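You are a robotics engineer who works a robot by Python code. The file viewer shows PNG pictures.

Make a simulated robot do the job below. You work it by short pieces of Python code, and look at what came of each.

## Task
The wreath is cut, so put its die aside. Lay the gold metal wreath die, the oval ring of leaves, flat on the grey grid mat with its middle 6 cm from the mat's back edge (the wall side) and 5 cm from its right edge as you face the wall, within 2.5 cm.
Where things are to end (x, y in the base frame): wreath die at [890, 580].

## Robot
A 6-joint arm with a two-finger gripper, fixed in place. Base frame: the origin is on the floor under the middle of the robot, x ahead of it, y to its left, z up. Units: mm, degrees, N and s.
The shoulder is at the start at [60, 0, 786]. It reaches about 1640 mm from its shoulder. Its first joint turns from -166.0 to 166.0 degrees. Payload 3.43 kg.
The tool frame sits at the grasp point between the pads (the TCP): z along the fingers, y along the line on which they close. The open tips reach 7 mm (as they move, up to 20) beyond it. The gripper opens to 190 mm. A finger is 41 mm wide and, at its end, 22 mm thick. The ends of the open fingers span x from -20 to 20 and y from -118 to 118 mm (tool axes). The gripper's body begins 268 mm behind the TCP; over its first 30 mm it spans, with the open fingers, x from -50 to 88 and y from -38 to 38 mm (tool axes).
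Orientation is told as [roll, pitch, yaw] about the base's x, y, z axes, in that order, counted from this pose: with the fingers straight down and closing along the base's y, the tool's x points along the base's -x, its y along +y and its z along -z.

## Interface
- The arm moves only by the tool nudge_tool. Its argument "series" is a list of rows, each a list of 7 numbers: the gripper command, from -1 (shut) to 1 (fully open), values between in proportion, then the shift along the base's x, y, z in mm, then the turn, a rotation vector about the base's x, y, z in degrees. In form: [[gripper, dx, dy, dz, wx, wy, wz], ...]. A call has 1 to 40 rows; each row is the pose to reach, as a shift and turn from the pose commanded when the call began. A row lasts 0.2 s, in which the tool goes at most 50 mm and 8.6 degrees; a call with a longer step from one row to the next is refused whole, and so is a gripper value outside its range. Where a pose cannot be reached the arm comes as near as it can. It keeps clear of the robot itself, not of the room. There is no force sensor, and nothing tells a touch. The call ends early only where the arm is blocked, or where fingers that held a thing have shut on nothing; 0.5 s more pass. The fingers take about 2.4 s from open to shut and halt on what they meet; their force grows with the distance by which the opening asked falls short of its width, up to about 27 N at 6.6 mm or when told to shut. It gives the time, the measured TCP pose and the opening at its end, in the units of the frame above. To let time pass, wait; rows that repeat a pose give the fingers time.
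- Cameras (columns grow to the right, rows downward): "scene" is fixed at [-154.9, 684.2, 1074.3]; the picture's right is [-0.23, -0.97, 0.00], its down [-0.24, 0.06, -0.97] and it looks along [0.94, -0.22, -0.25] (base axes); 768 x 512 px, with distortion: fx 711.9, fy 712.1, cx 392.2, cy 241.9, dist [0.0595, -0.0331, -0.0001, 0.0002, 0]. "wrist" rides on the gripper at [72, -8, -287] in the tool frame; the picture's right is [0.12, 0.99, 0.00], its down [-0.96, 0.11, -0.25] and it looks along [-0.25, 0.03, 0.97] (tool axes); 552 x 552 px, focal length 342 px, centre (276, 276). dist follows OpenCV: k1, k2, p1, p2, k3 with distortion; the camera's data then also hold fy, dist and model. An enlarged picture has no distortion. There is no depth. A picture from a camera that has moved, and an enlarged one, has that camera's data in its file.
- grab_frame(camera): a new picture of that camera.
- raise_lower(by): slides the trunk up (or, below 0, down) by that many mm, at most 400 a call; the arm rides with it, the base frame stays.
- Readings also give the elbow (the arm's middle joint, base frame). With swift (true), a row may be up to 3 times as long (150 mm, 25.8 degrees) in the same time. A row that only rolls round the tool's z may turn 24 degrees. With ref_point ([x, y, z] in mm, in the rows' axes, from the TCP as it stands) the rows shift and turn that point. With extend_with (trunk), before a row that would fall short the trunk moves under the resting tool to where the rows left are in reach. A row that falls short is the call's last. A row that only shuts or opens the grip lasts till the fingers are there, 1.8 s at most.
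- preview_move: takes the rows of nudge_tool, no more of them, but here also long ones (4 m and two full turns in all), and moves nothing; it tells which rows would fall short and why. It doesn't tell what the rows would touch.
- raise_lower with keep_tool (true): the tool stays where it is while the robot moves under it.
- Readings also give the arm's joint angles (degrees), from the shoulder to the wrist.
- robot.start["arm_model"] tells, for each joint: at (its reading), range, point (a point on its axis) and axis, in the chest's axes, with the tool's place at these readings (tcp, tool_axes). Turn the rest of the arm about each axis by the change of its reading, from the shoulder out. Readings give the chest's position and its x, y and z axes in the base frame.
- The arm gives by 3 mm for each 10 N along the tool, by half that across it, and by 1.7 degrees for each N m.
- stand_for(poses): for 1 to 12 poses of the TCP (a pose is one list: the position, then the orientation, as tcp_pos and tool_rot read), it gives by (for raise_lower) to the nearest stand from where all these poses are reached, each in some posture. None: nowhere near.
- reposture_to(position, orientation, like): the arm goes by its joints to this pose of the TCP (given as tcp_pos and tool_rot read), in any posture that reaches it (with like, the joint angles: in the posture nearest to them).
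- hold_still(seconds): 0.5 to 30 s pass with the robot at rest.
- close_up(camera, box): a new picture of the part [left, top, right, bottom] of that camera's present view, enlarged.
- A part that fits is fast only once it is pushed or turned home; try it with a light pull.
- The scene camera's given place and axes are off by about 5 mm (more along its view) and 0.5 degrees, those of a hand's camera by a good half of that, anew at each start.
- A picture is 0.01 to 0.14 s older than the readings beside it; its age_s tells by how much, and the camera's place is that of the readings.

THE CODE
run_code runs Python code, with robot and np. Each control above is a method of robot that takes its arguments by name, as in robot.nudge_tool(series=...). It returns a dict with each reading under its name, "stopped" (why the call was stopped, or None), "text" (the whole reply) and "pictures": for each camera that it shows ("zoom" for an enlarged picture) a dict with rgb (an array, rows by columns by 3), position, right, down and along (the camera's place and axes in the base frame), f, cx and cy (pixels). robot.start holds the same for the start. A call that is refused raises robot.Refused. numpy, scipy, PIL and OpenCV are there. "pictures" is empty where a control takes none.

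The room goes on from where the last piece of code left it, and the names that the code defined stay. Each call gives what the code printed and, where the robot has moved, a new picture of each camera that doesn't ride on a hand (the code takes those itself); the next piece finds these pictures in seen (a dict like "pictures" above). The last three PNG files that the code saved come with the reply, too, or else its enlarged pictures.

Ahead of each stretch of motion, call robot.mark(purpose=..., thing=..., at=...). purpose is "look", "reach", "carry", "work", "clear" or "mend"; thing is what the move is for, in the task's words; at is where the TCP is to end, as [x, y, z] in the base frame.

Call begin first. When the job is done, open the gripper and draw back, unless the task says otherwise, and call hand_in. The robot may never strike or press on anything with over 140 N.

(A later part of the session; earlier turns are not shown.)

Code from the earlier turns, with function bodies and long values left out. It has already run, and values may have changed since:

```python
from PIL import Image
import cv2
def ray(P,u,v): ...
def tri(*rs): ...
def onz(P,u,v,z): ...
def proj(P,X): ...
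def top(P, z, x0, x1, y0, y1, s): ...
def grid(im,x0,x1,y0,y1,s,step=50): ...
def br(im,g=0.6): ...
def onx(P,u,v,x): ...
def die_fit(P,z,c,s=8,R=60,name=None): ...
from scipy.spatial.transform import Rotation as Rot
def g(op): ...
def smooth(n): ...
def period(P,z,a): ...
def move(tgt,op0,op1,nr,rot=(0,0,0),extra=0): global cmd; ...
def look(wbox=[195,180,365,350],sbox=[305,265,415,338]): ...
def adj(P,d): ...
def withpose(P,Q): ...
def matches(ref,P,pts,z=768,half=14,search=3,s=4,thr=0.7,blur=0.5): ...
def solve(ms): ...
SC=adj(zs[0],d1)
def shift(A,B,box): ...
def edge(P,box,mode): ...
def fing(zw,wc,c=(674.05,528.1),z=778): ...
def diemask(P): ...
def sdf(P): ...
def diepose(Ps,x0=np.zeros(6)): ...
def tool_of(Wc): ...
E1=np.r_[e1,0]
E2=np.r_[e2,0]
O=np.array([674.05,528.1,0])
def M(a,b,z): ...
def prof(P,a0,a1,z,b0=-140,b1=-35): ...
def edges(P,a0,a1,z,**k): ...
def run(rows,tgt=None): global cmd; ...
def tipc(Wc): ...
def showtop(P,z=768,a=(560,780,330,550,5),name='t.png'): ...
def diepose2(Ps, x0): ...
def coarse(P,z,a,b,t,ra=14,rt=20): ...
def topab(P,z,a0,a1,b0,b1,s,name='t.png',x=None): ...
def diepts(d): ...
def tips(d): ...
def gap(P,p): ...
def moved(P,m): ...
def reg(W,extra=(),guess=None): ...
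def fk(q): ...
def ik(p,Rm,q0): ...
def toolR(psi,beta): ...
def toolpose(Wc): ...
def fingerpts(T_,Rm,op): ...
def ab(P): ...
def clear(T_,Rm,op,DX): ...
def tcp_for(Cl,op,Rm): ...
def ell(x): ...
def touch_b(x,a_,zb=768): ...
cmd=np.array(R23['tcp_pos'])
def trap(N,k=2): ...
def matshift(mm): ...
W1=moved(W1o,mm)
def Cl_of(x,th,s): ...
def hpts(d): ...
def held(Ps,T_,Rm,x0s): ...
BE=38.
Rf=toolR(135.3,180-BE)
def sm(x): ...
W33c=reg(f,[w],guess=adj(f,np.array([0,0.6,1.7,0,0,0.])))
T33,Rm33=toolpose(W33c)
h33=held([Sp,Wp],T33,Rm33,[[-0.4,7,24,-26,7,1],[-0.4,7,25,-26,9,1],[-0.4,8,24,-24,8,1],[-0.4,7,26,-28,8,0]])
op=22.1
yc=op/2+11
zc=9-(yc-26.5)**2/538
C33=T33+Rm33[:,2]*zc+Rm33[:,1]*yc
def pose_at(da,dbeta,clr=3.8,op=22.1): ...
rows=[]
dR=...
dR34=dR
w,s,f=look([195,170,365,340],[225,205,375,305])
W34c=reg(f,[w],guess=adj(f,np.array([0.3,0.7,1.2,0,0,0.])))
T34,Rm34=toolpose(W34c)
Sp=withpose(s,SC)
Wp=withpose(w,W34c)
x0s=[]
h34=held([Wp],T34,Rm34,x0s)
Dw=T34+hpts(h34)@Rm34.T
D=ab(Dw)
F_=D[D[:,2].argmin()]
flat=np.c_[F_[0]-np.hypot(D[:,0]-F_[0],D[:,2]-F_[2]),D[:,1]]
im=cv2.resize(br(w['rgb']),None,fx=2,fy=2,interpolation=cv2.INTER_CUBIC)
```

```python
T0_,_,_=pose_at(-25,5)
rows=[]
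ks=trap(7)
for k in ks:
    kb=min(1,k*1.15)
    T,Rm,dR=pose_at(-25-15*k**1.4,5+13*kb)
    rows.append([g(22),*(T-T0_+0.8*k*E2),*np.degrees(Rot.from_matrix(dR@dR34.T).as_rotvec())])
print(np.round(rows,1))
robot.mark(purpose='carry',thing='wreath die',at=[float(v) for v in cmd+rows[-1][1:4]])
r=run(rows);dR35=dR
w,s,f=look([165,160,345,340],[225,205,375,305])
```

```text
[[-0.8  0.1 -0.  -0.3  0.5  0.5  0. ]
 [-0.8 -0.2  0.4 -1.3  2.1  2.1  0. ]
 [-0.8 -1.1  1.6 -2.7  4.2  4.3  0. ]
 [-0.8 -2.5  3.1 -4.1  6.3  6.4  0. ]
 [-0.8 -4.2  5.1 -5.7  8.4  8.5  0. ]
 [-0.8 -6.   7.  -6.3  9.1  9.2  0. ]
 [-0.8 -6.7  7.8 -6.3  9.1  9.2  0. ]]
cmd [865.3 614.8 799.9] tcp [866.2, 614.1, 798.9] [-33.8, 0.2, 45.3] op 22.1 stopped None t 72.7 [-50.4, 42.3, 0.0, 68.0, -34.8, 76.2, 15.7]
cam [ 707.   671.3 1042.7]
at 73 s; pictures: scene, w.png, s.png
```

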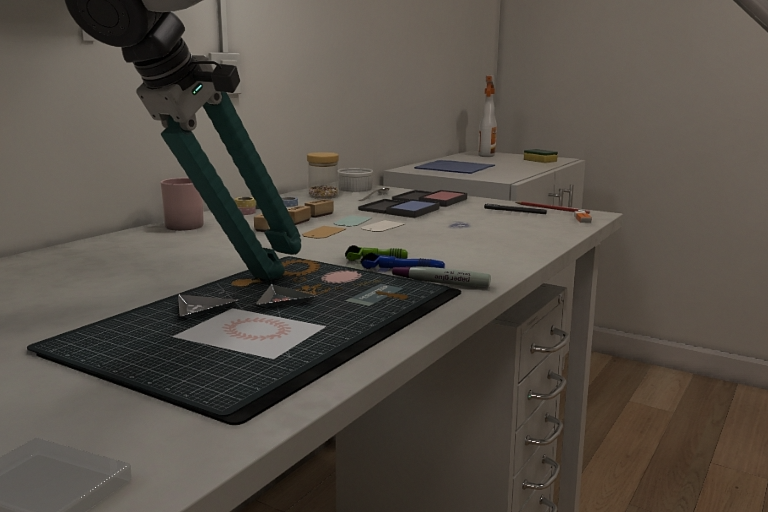

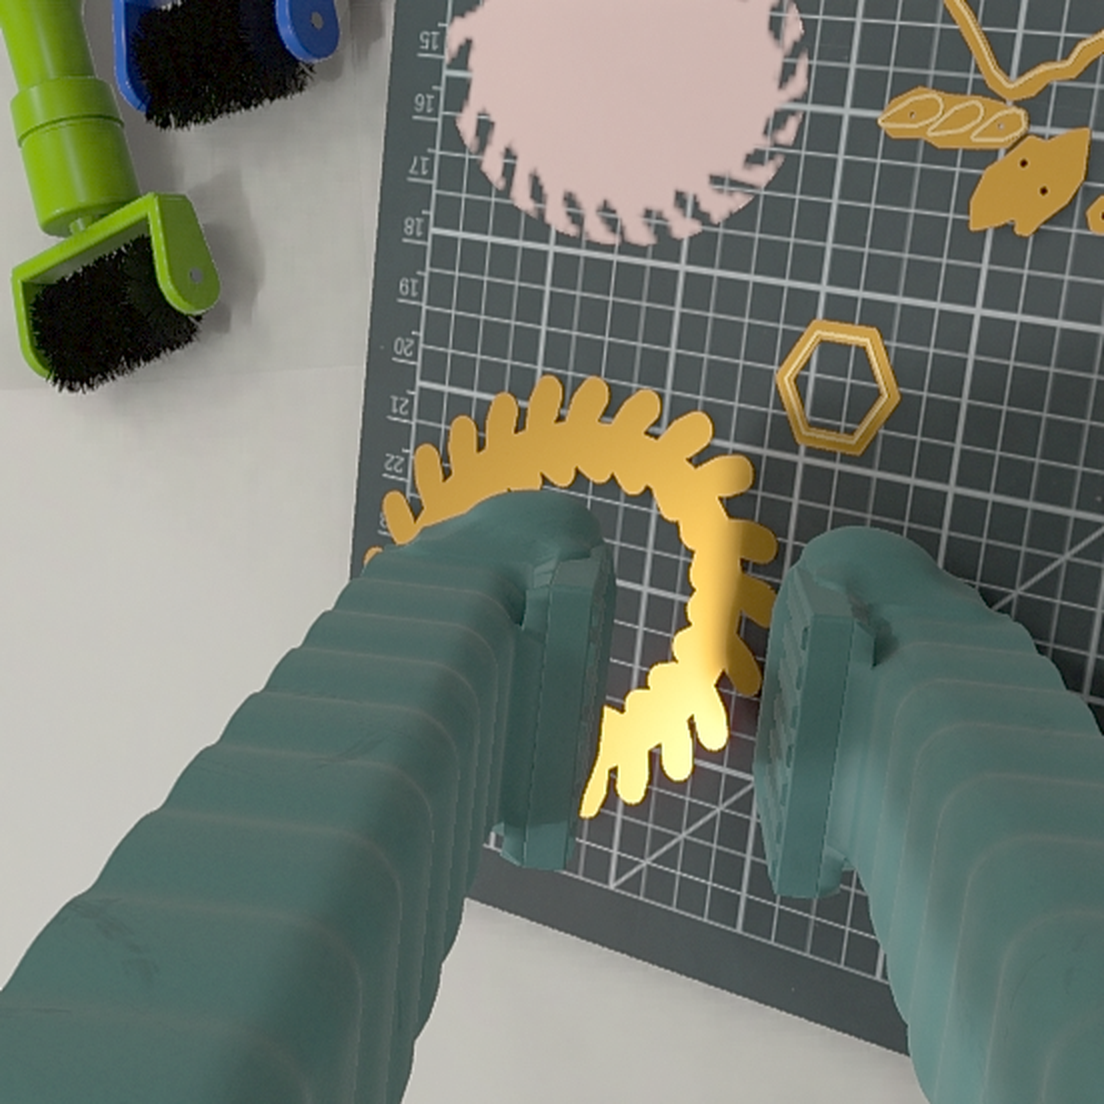

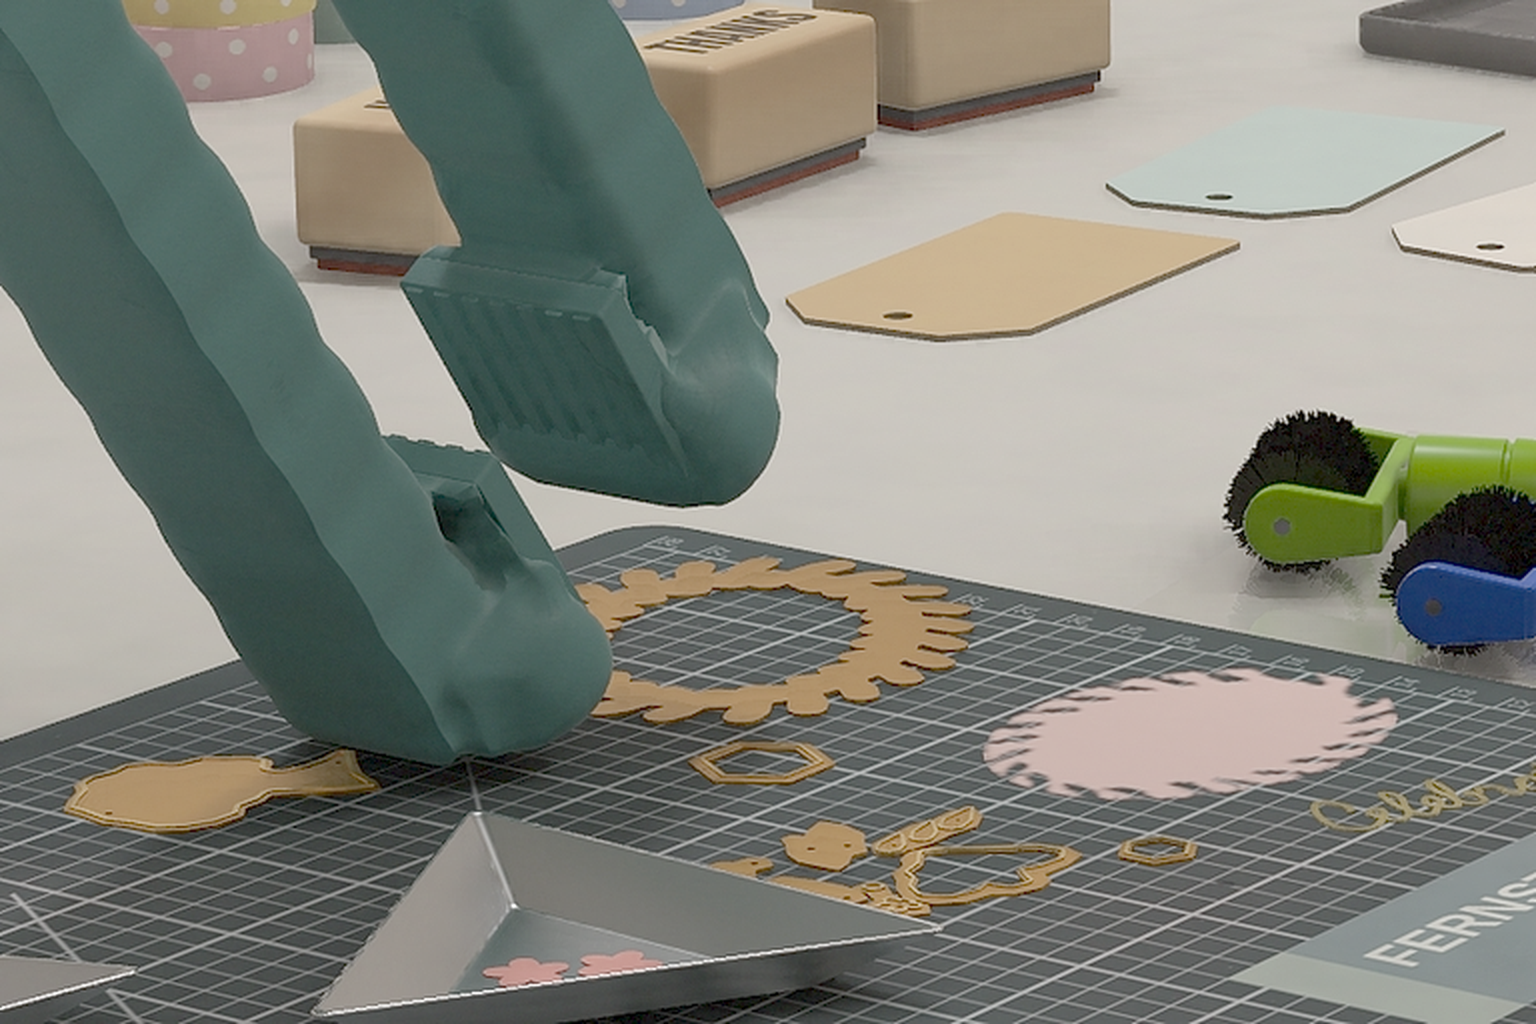

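```python
d=-25*E1-60*E2+np.array([0,0,185.])
ks=smooth(10)
rows=[]
for i,k in enumerate(ks):
    p=d*k**1.5;p[2]=d[2]*k
    rows.append([g(min(190,22+21*max(0,i))),*p,*(12*k*E2)])
print(np.round(rows,1))
print(robot.preview_move(series=[[float(x) for x in r_] for r_ in rows])['text'])
robot.mark(purpose='clear',thing='wreath die',at=[float(v) for v in cmd+d])
r=run(rows)
w,s,f=look([170,215,370,415],[225,205,375,305])
Image.fromarray(br(f['rgb'])).resize((1104,1104),Image.LANCZOS).save('f.png')
```

```text
[[ -0.8  -0.3  -0.1   5.2   0.2   0.2   0. ]
 [ -0.5  -2.   -0.8  19.2   0.9   0.9   0. ]
 [ -0.3  -6.   -2.5  40.    1.8   1.8   0. ]
 [ -0.1 -12.5  -5.2  65.1   3.    3.    0. ]
 [  0.1 -21.2  -8.9  92.5   4.2   4.3   0. ]
 [  0.3 -31.3 -13.1 119.9   5.5   5.5   0. ]
 [  0.6 -41.6 -17.4 145.    6.6   6.7   0. ]
 [  0.8 -50.9 -21.2 165.8   7.6   7.6   0. ]
 [  1.  -57.5 -24.  179.8   8.2   8.3   0. ]
 [  1.  -60.  -25.  185.    8.4   8.5   0. ]]
every row is in reach
cmd [805.3 589.8 984.9] tcp [804.0, 591.1, 984.3] [-21.7, -0.1, 45.3] op 181.2 stopped None t 75.1 [-47.7, 33.3, 0.0, 59.9, -21.8, 87.8, 3.5]
cam [ 683.4  607.7 1254.4]
at 75 s; pictures: scene, w.png, s.png, f.png
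```

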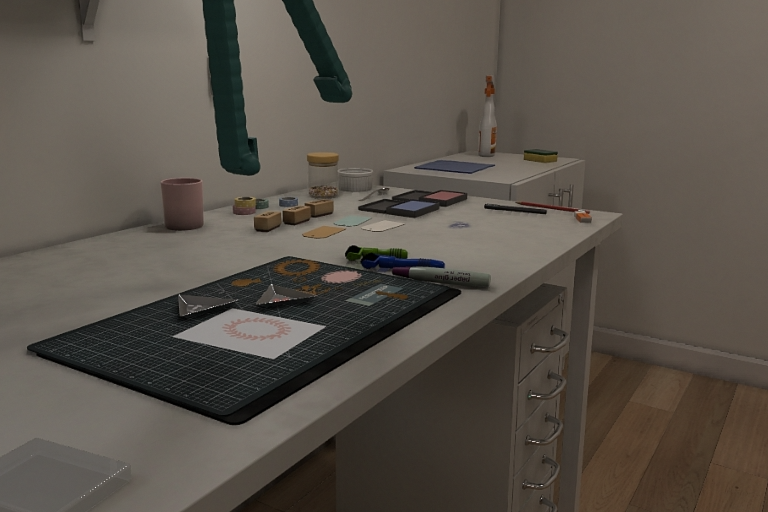

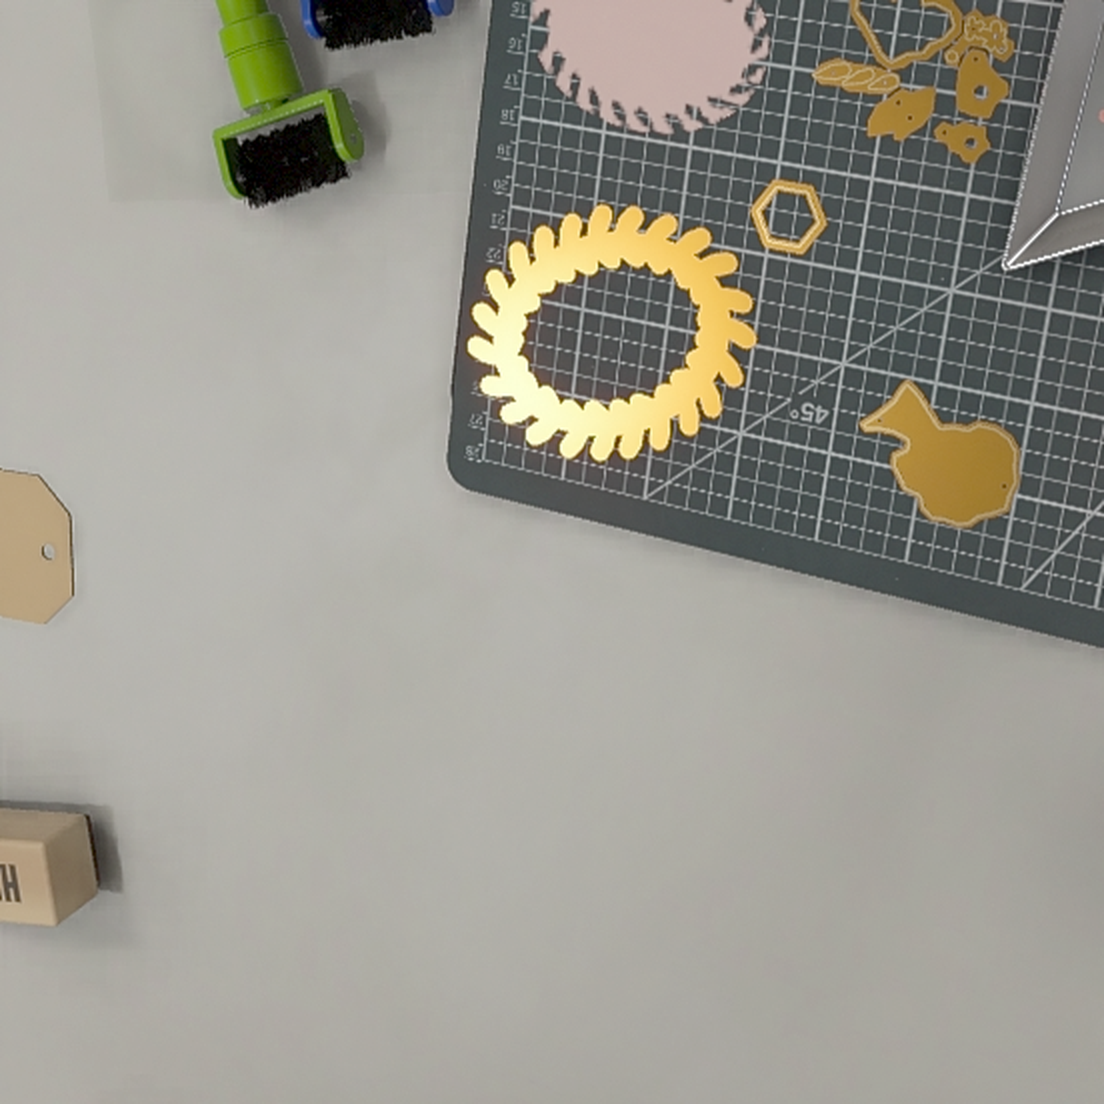

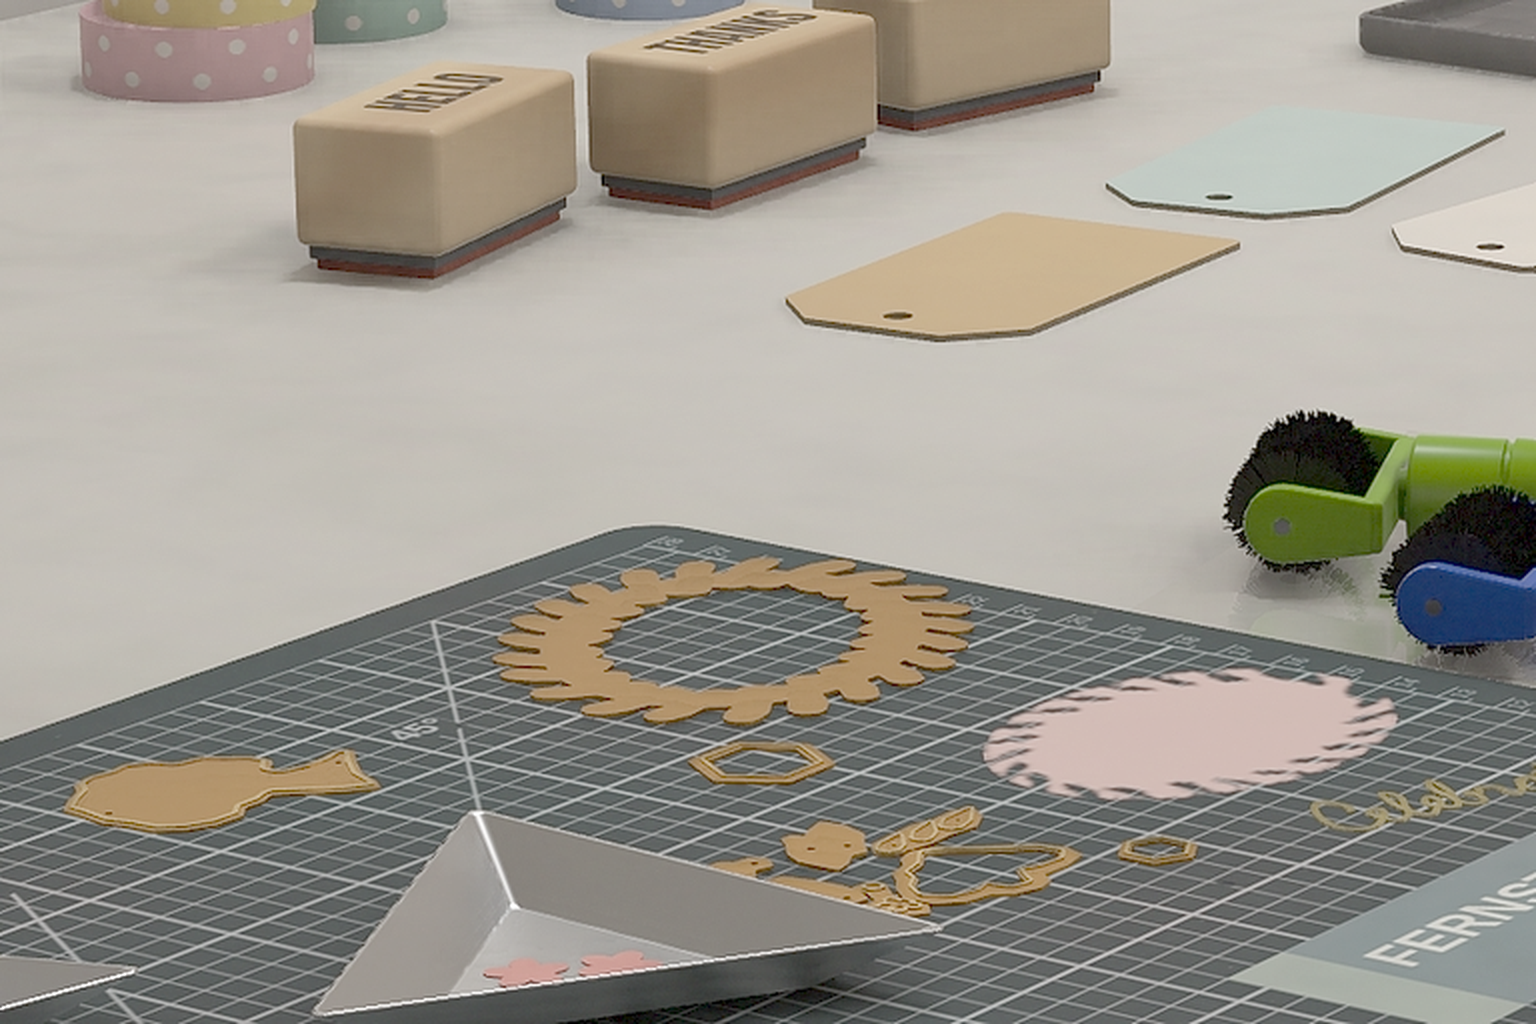

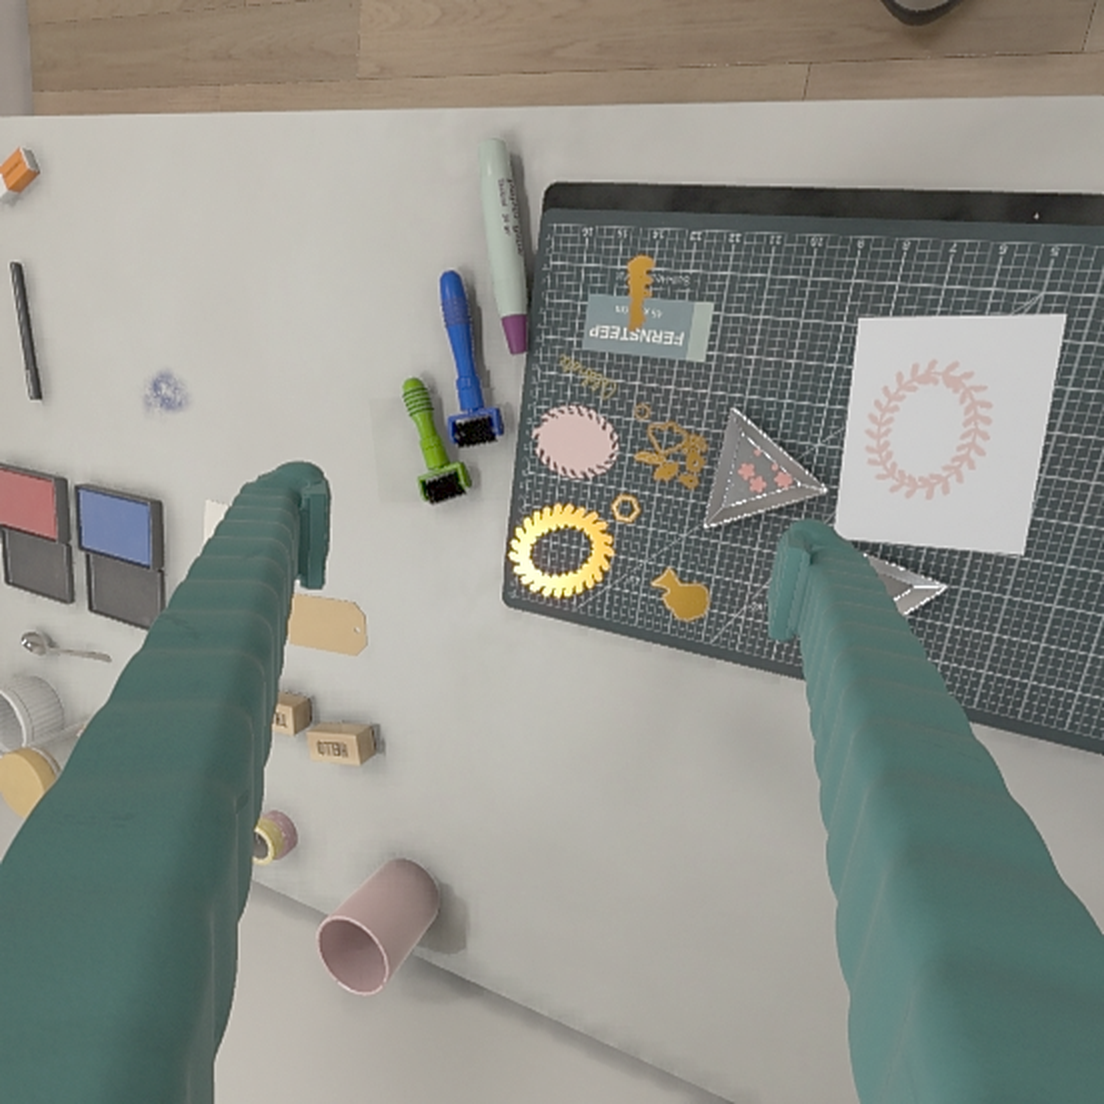

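```python
W36c=reg(f,[w],guess=adj(f,np.array([0.3,0.7,1.2,0,0,0.])))
Wp=withpose(w,W36c);Sp=withpose(s,SC)
def blob(P,a0,a1,b0,b1,sc=6):
    A_,B_=np.meshgrid(np.arange(a0,a1,1/sc),np.arange(b1,b0,-1/sc))
    uv=proj(P,O+A_.reshape(-1,1)*E1+B_.reshape(-1,1)*E2+[0,0,768.8]).astype(np.float32)
    t=cv2.remap(P['rgb'],uv[:,0].reshape(A_.shape),uv[:,1].reshape(A_.shape),cv2.INTER_CUBIC).astype(int)
    m=(((t[...,0]-t[...,2])>40)|(t[...,0]>245))
    n_,l,st,ce=cv2.connectedComponentsWithStats(m.astype(np.uint8));m=l==1+np.argmax(st[1:,4])
    X=np.c_[A_[m],B_[m]];ev,v=np.linalg.eigh(np.cov(X.T))
    return X.mean(0),(X.min(0)+X.max(0))/2,np.degrees(np.arctan2(v[1,1],v[0,1]))%180
for nm,P in(('wrist',Wp),('scene',Sp),('wrist raw',w)):
    c,cb,an=blob(P,70,168,145,245);xy=M(*cb,768)[:2]
    print(nm,c.round(1),cb.round(1),'xy',xy.round(1),'err',np.linalg.norm(xy-[890,580]).round(1),'from back',round(251-cb[1],1),'from right',round(165.5-cb[0],1))
print('key die now',blob(W36c,60,125,-35,45),'start',blob(W1,60,125,-5,72), blob(robot.start['pictures']['wrist'],60,125,-5,72))
topab(Wp,768.8,40,190,130,270,7,'t.png')
topab(W36c,768.8,-180,260,-130,280,2.4,'u1.png');topab(robot.start['pictures']['wrist'],768.8,-180,260,-130,280,2.4,'u0.png')
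```

```text
reg 232 [-3.1  -1.65  0.51] 0.279 cam [ 680.3   606.05 1254.91]
wrist [120.8 196.4] [120.2 196.6] xy [897.8 583.2] err 8.4 from back 54.4 from right 45.3
scene [120.1 196.5] [120.1 197. ] xy [898.  583.6] err 8.8 from back 54.0 from right 45.4
wrist raw [121.4 192.6] [120.8 192.8] xy [895.5 580.1] err 5.5 from back 58.2 from right 44.7
key die now (array([86.82713811,  0.57633582]), array([87.08333333,  3.75      ]), np.float64(93.20464516694757)) start (array([83.48731013, 30.26545359]), array([83.5 , 31.25]), np.float64(110.8160510773151)) (array([80.07124663, 37.21856124]), array([80.58333333, 38.58333333]), np.float64(110.22344348339894))
at 75 s; pictures: t.png, u1.png, u0.png
```

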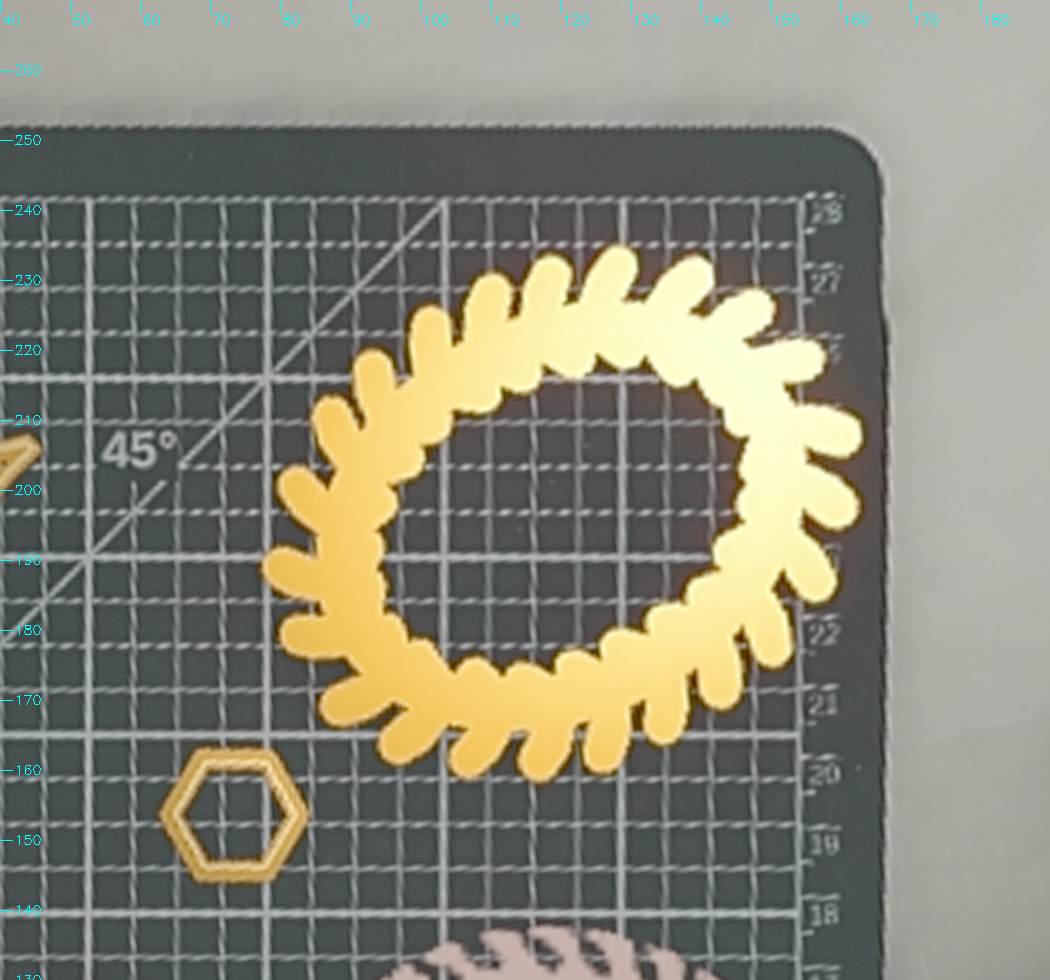

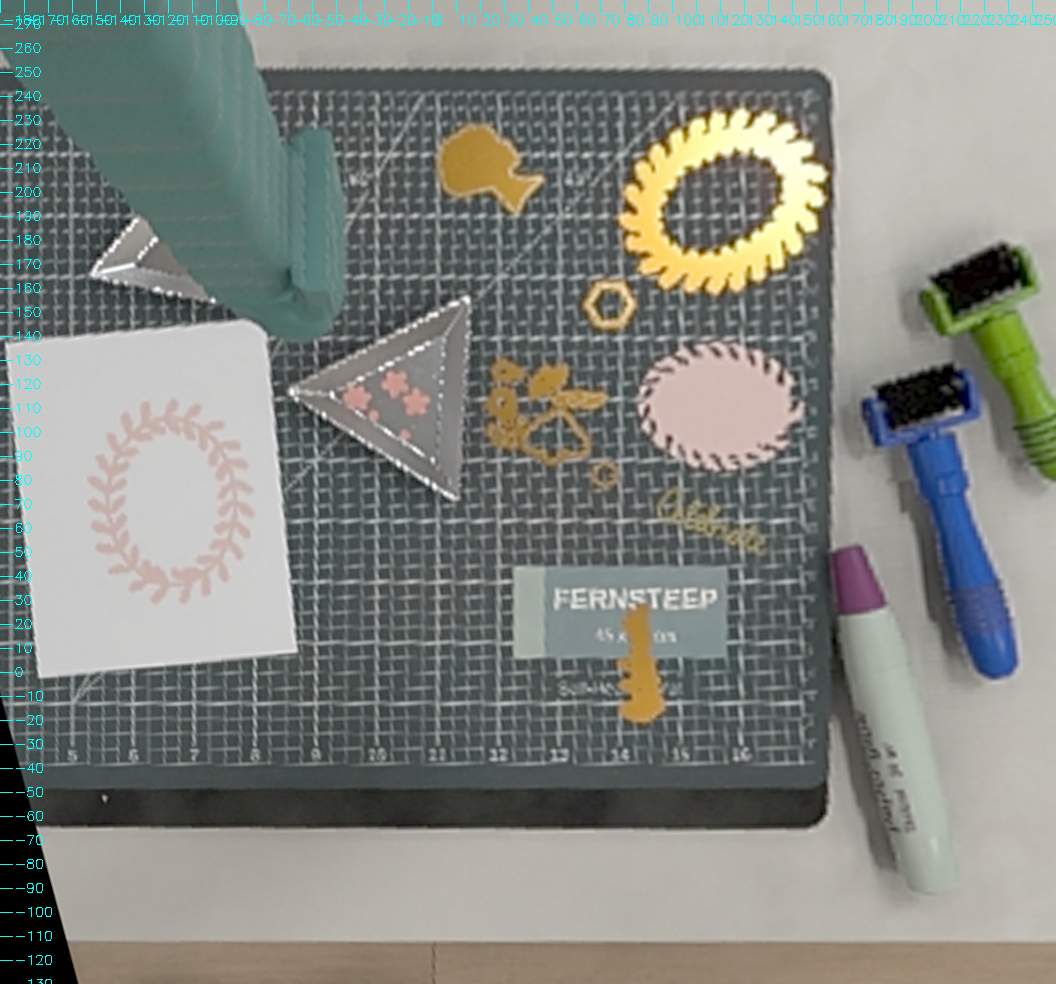

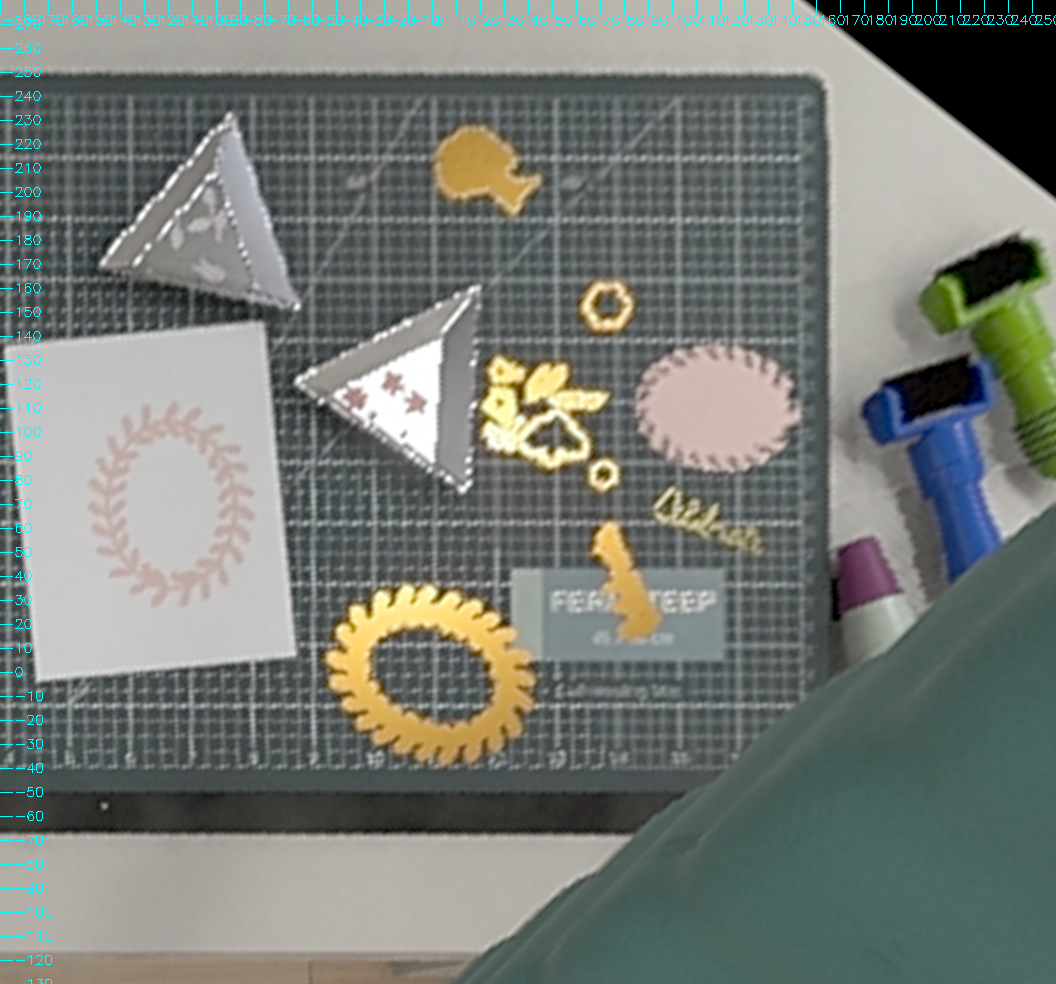

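Request:
hand_in()

```text
Handed in.
```

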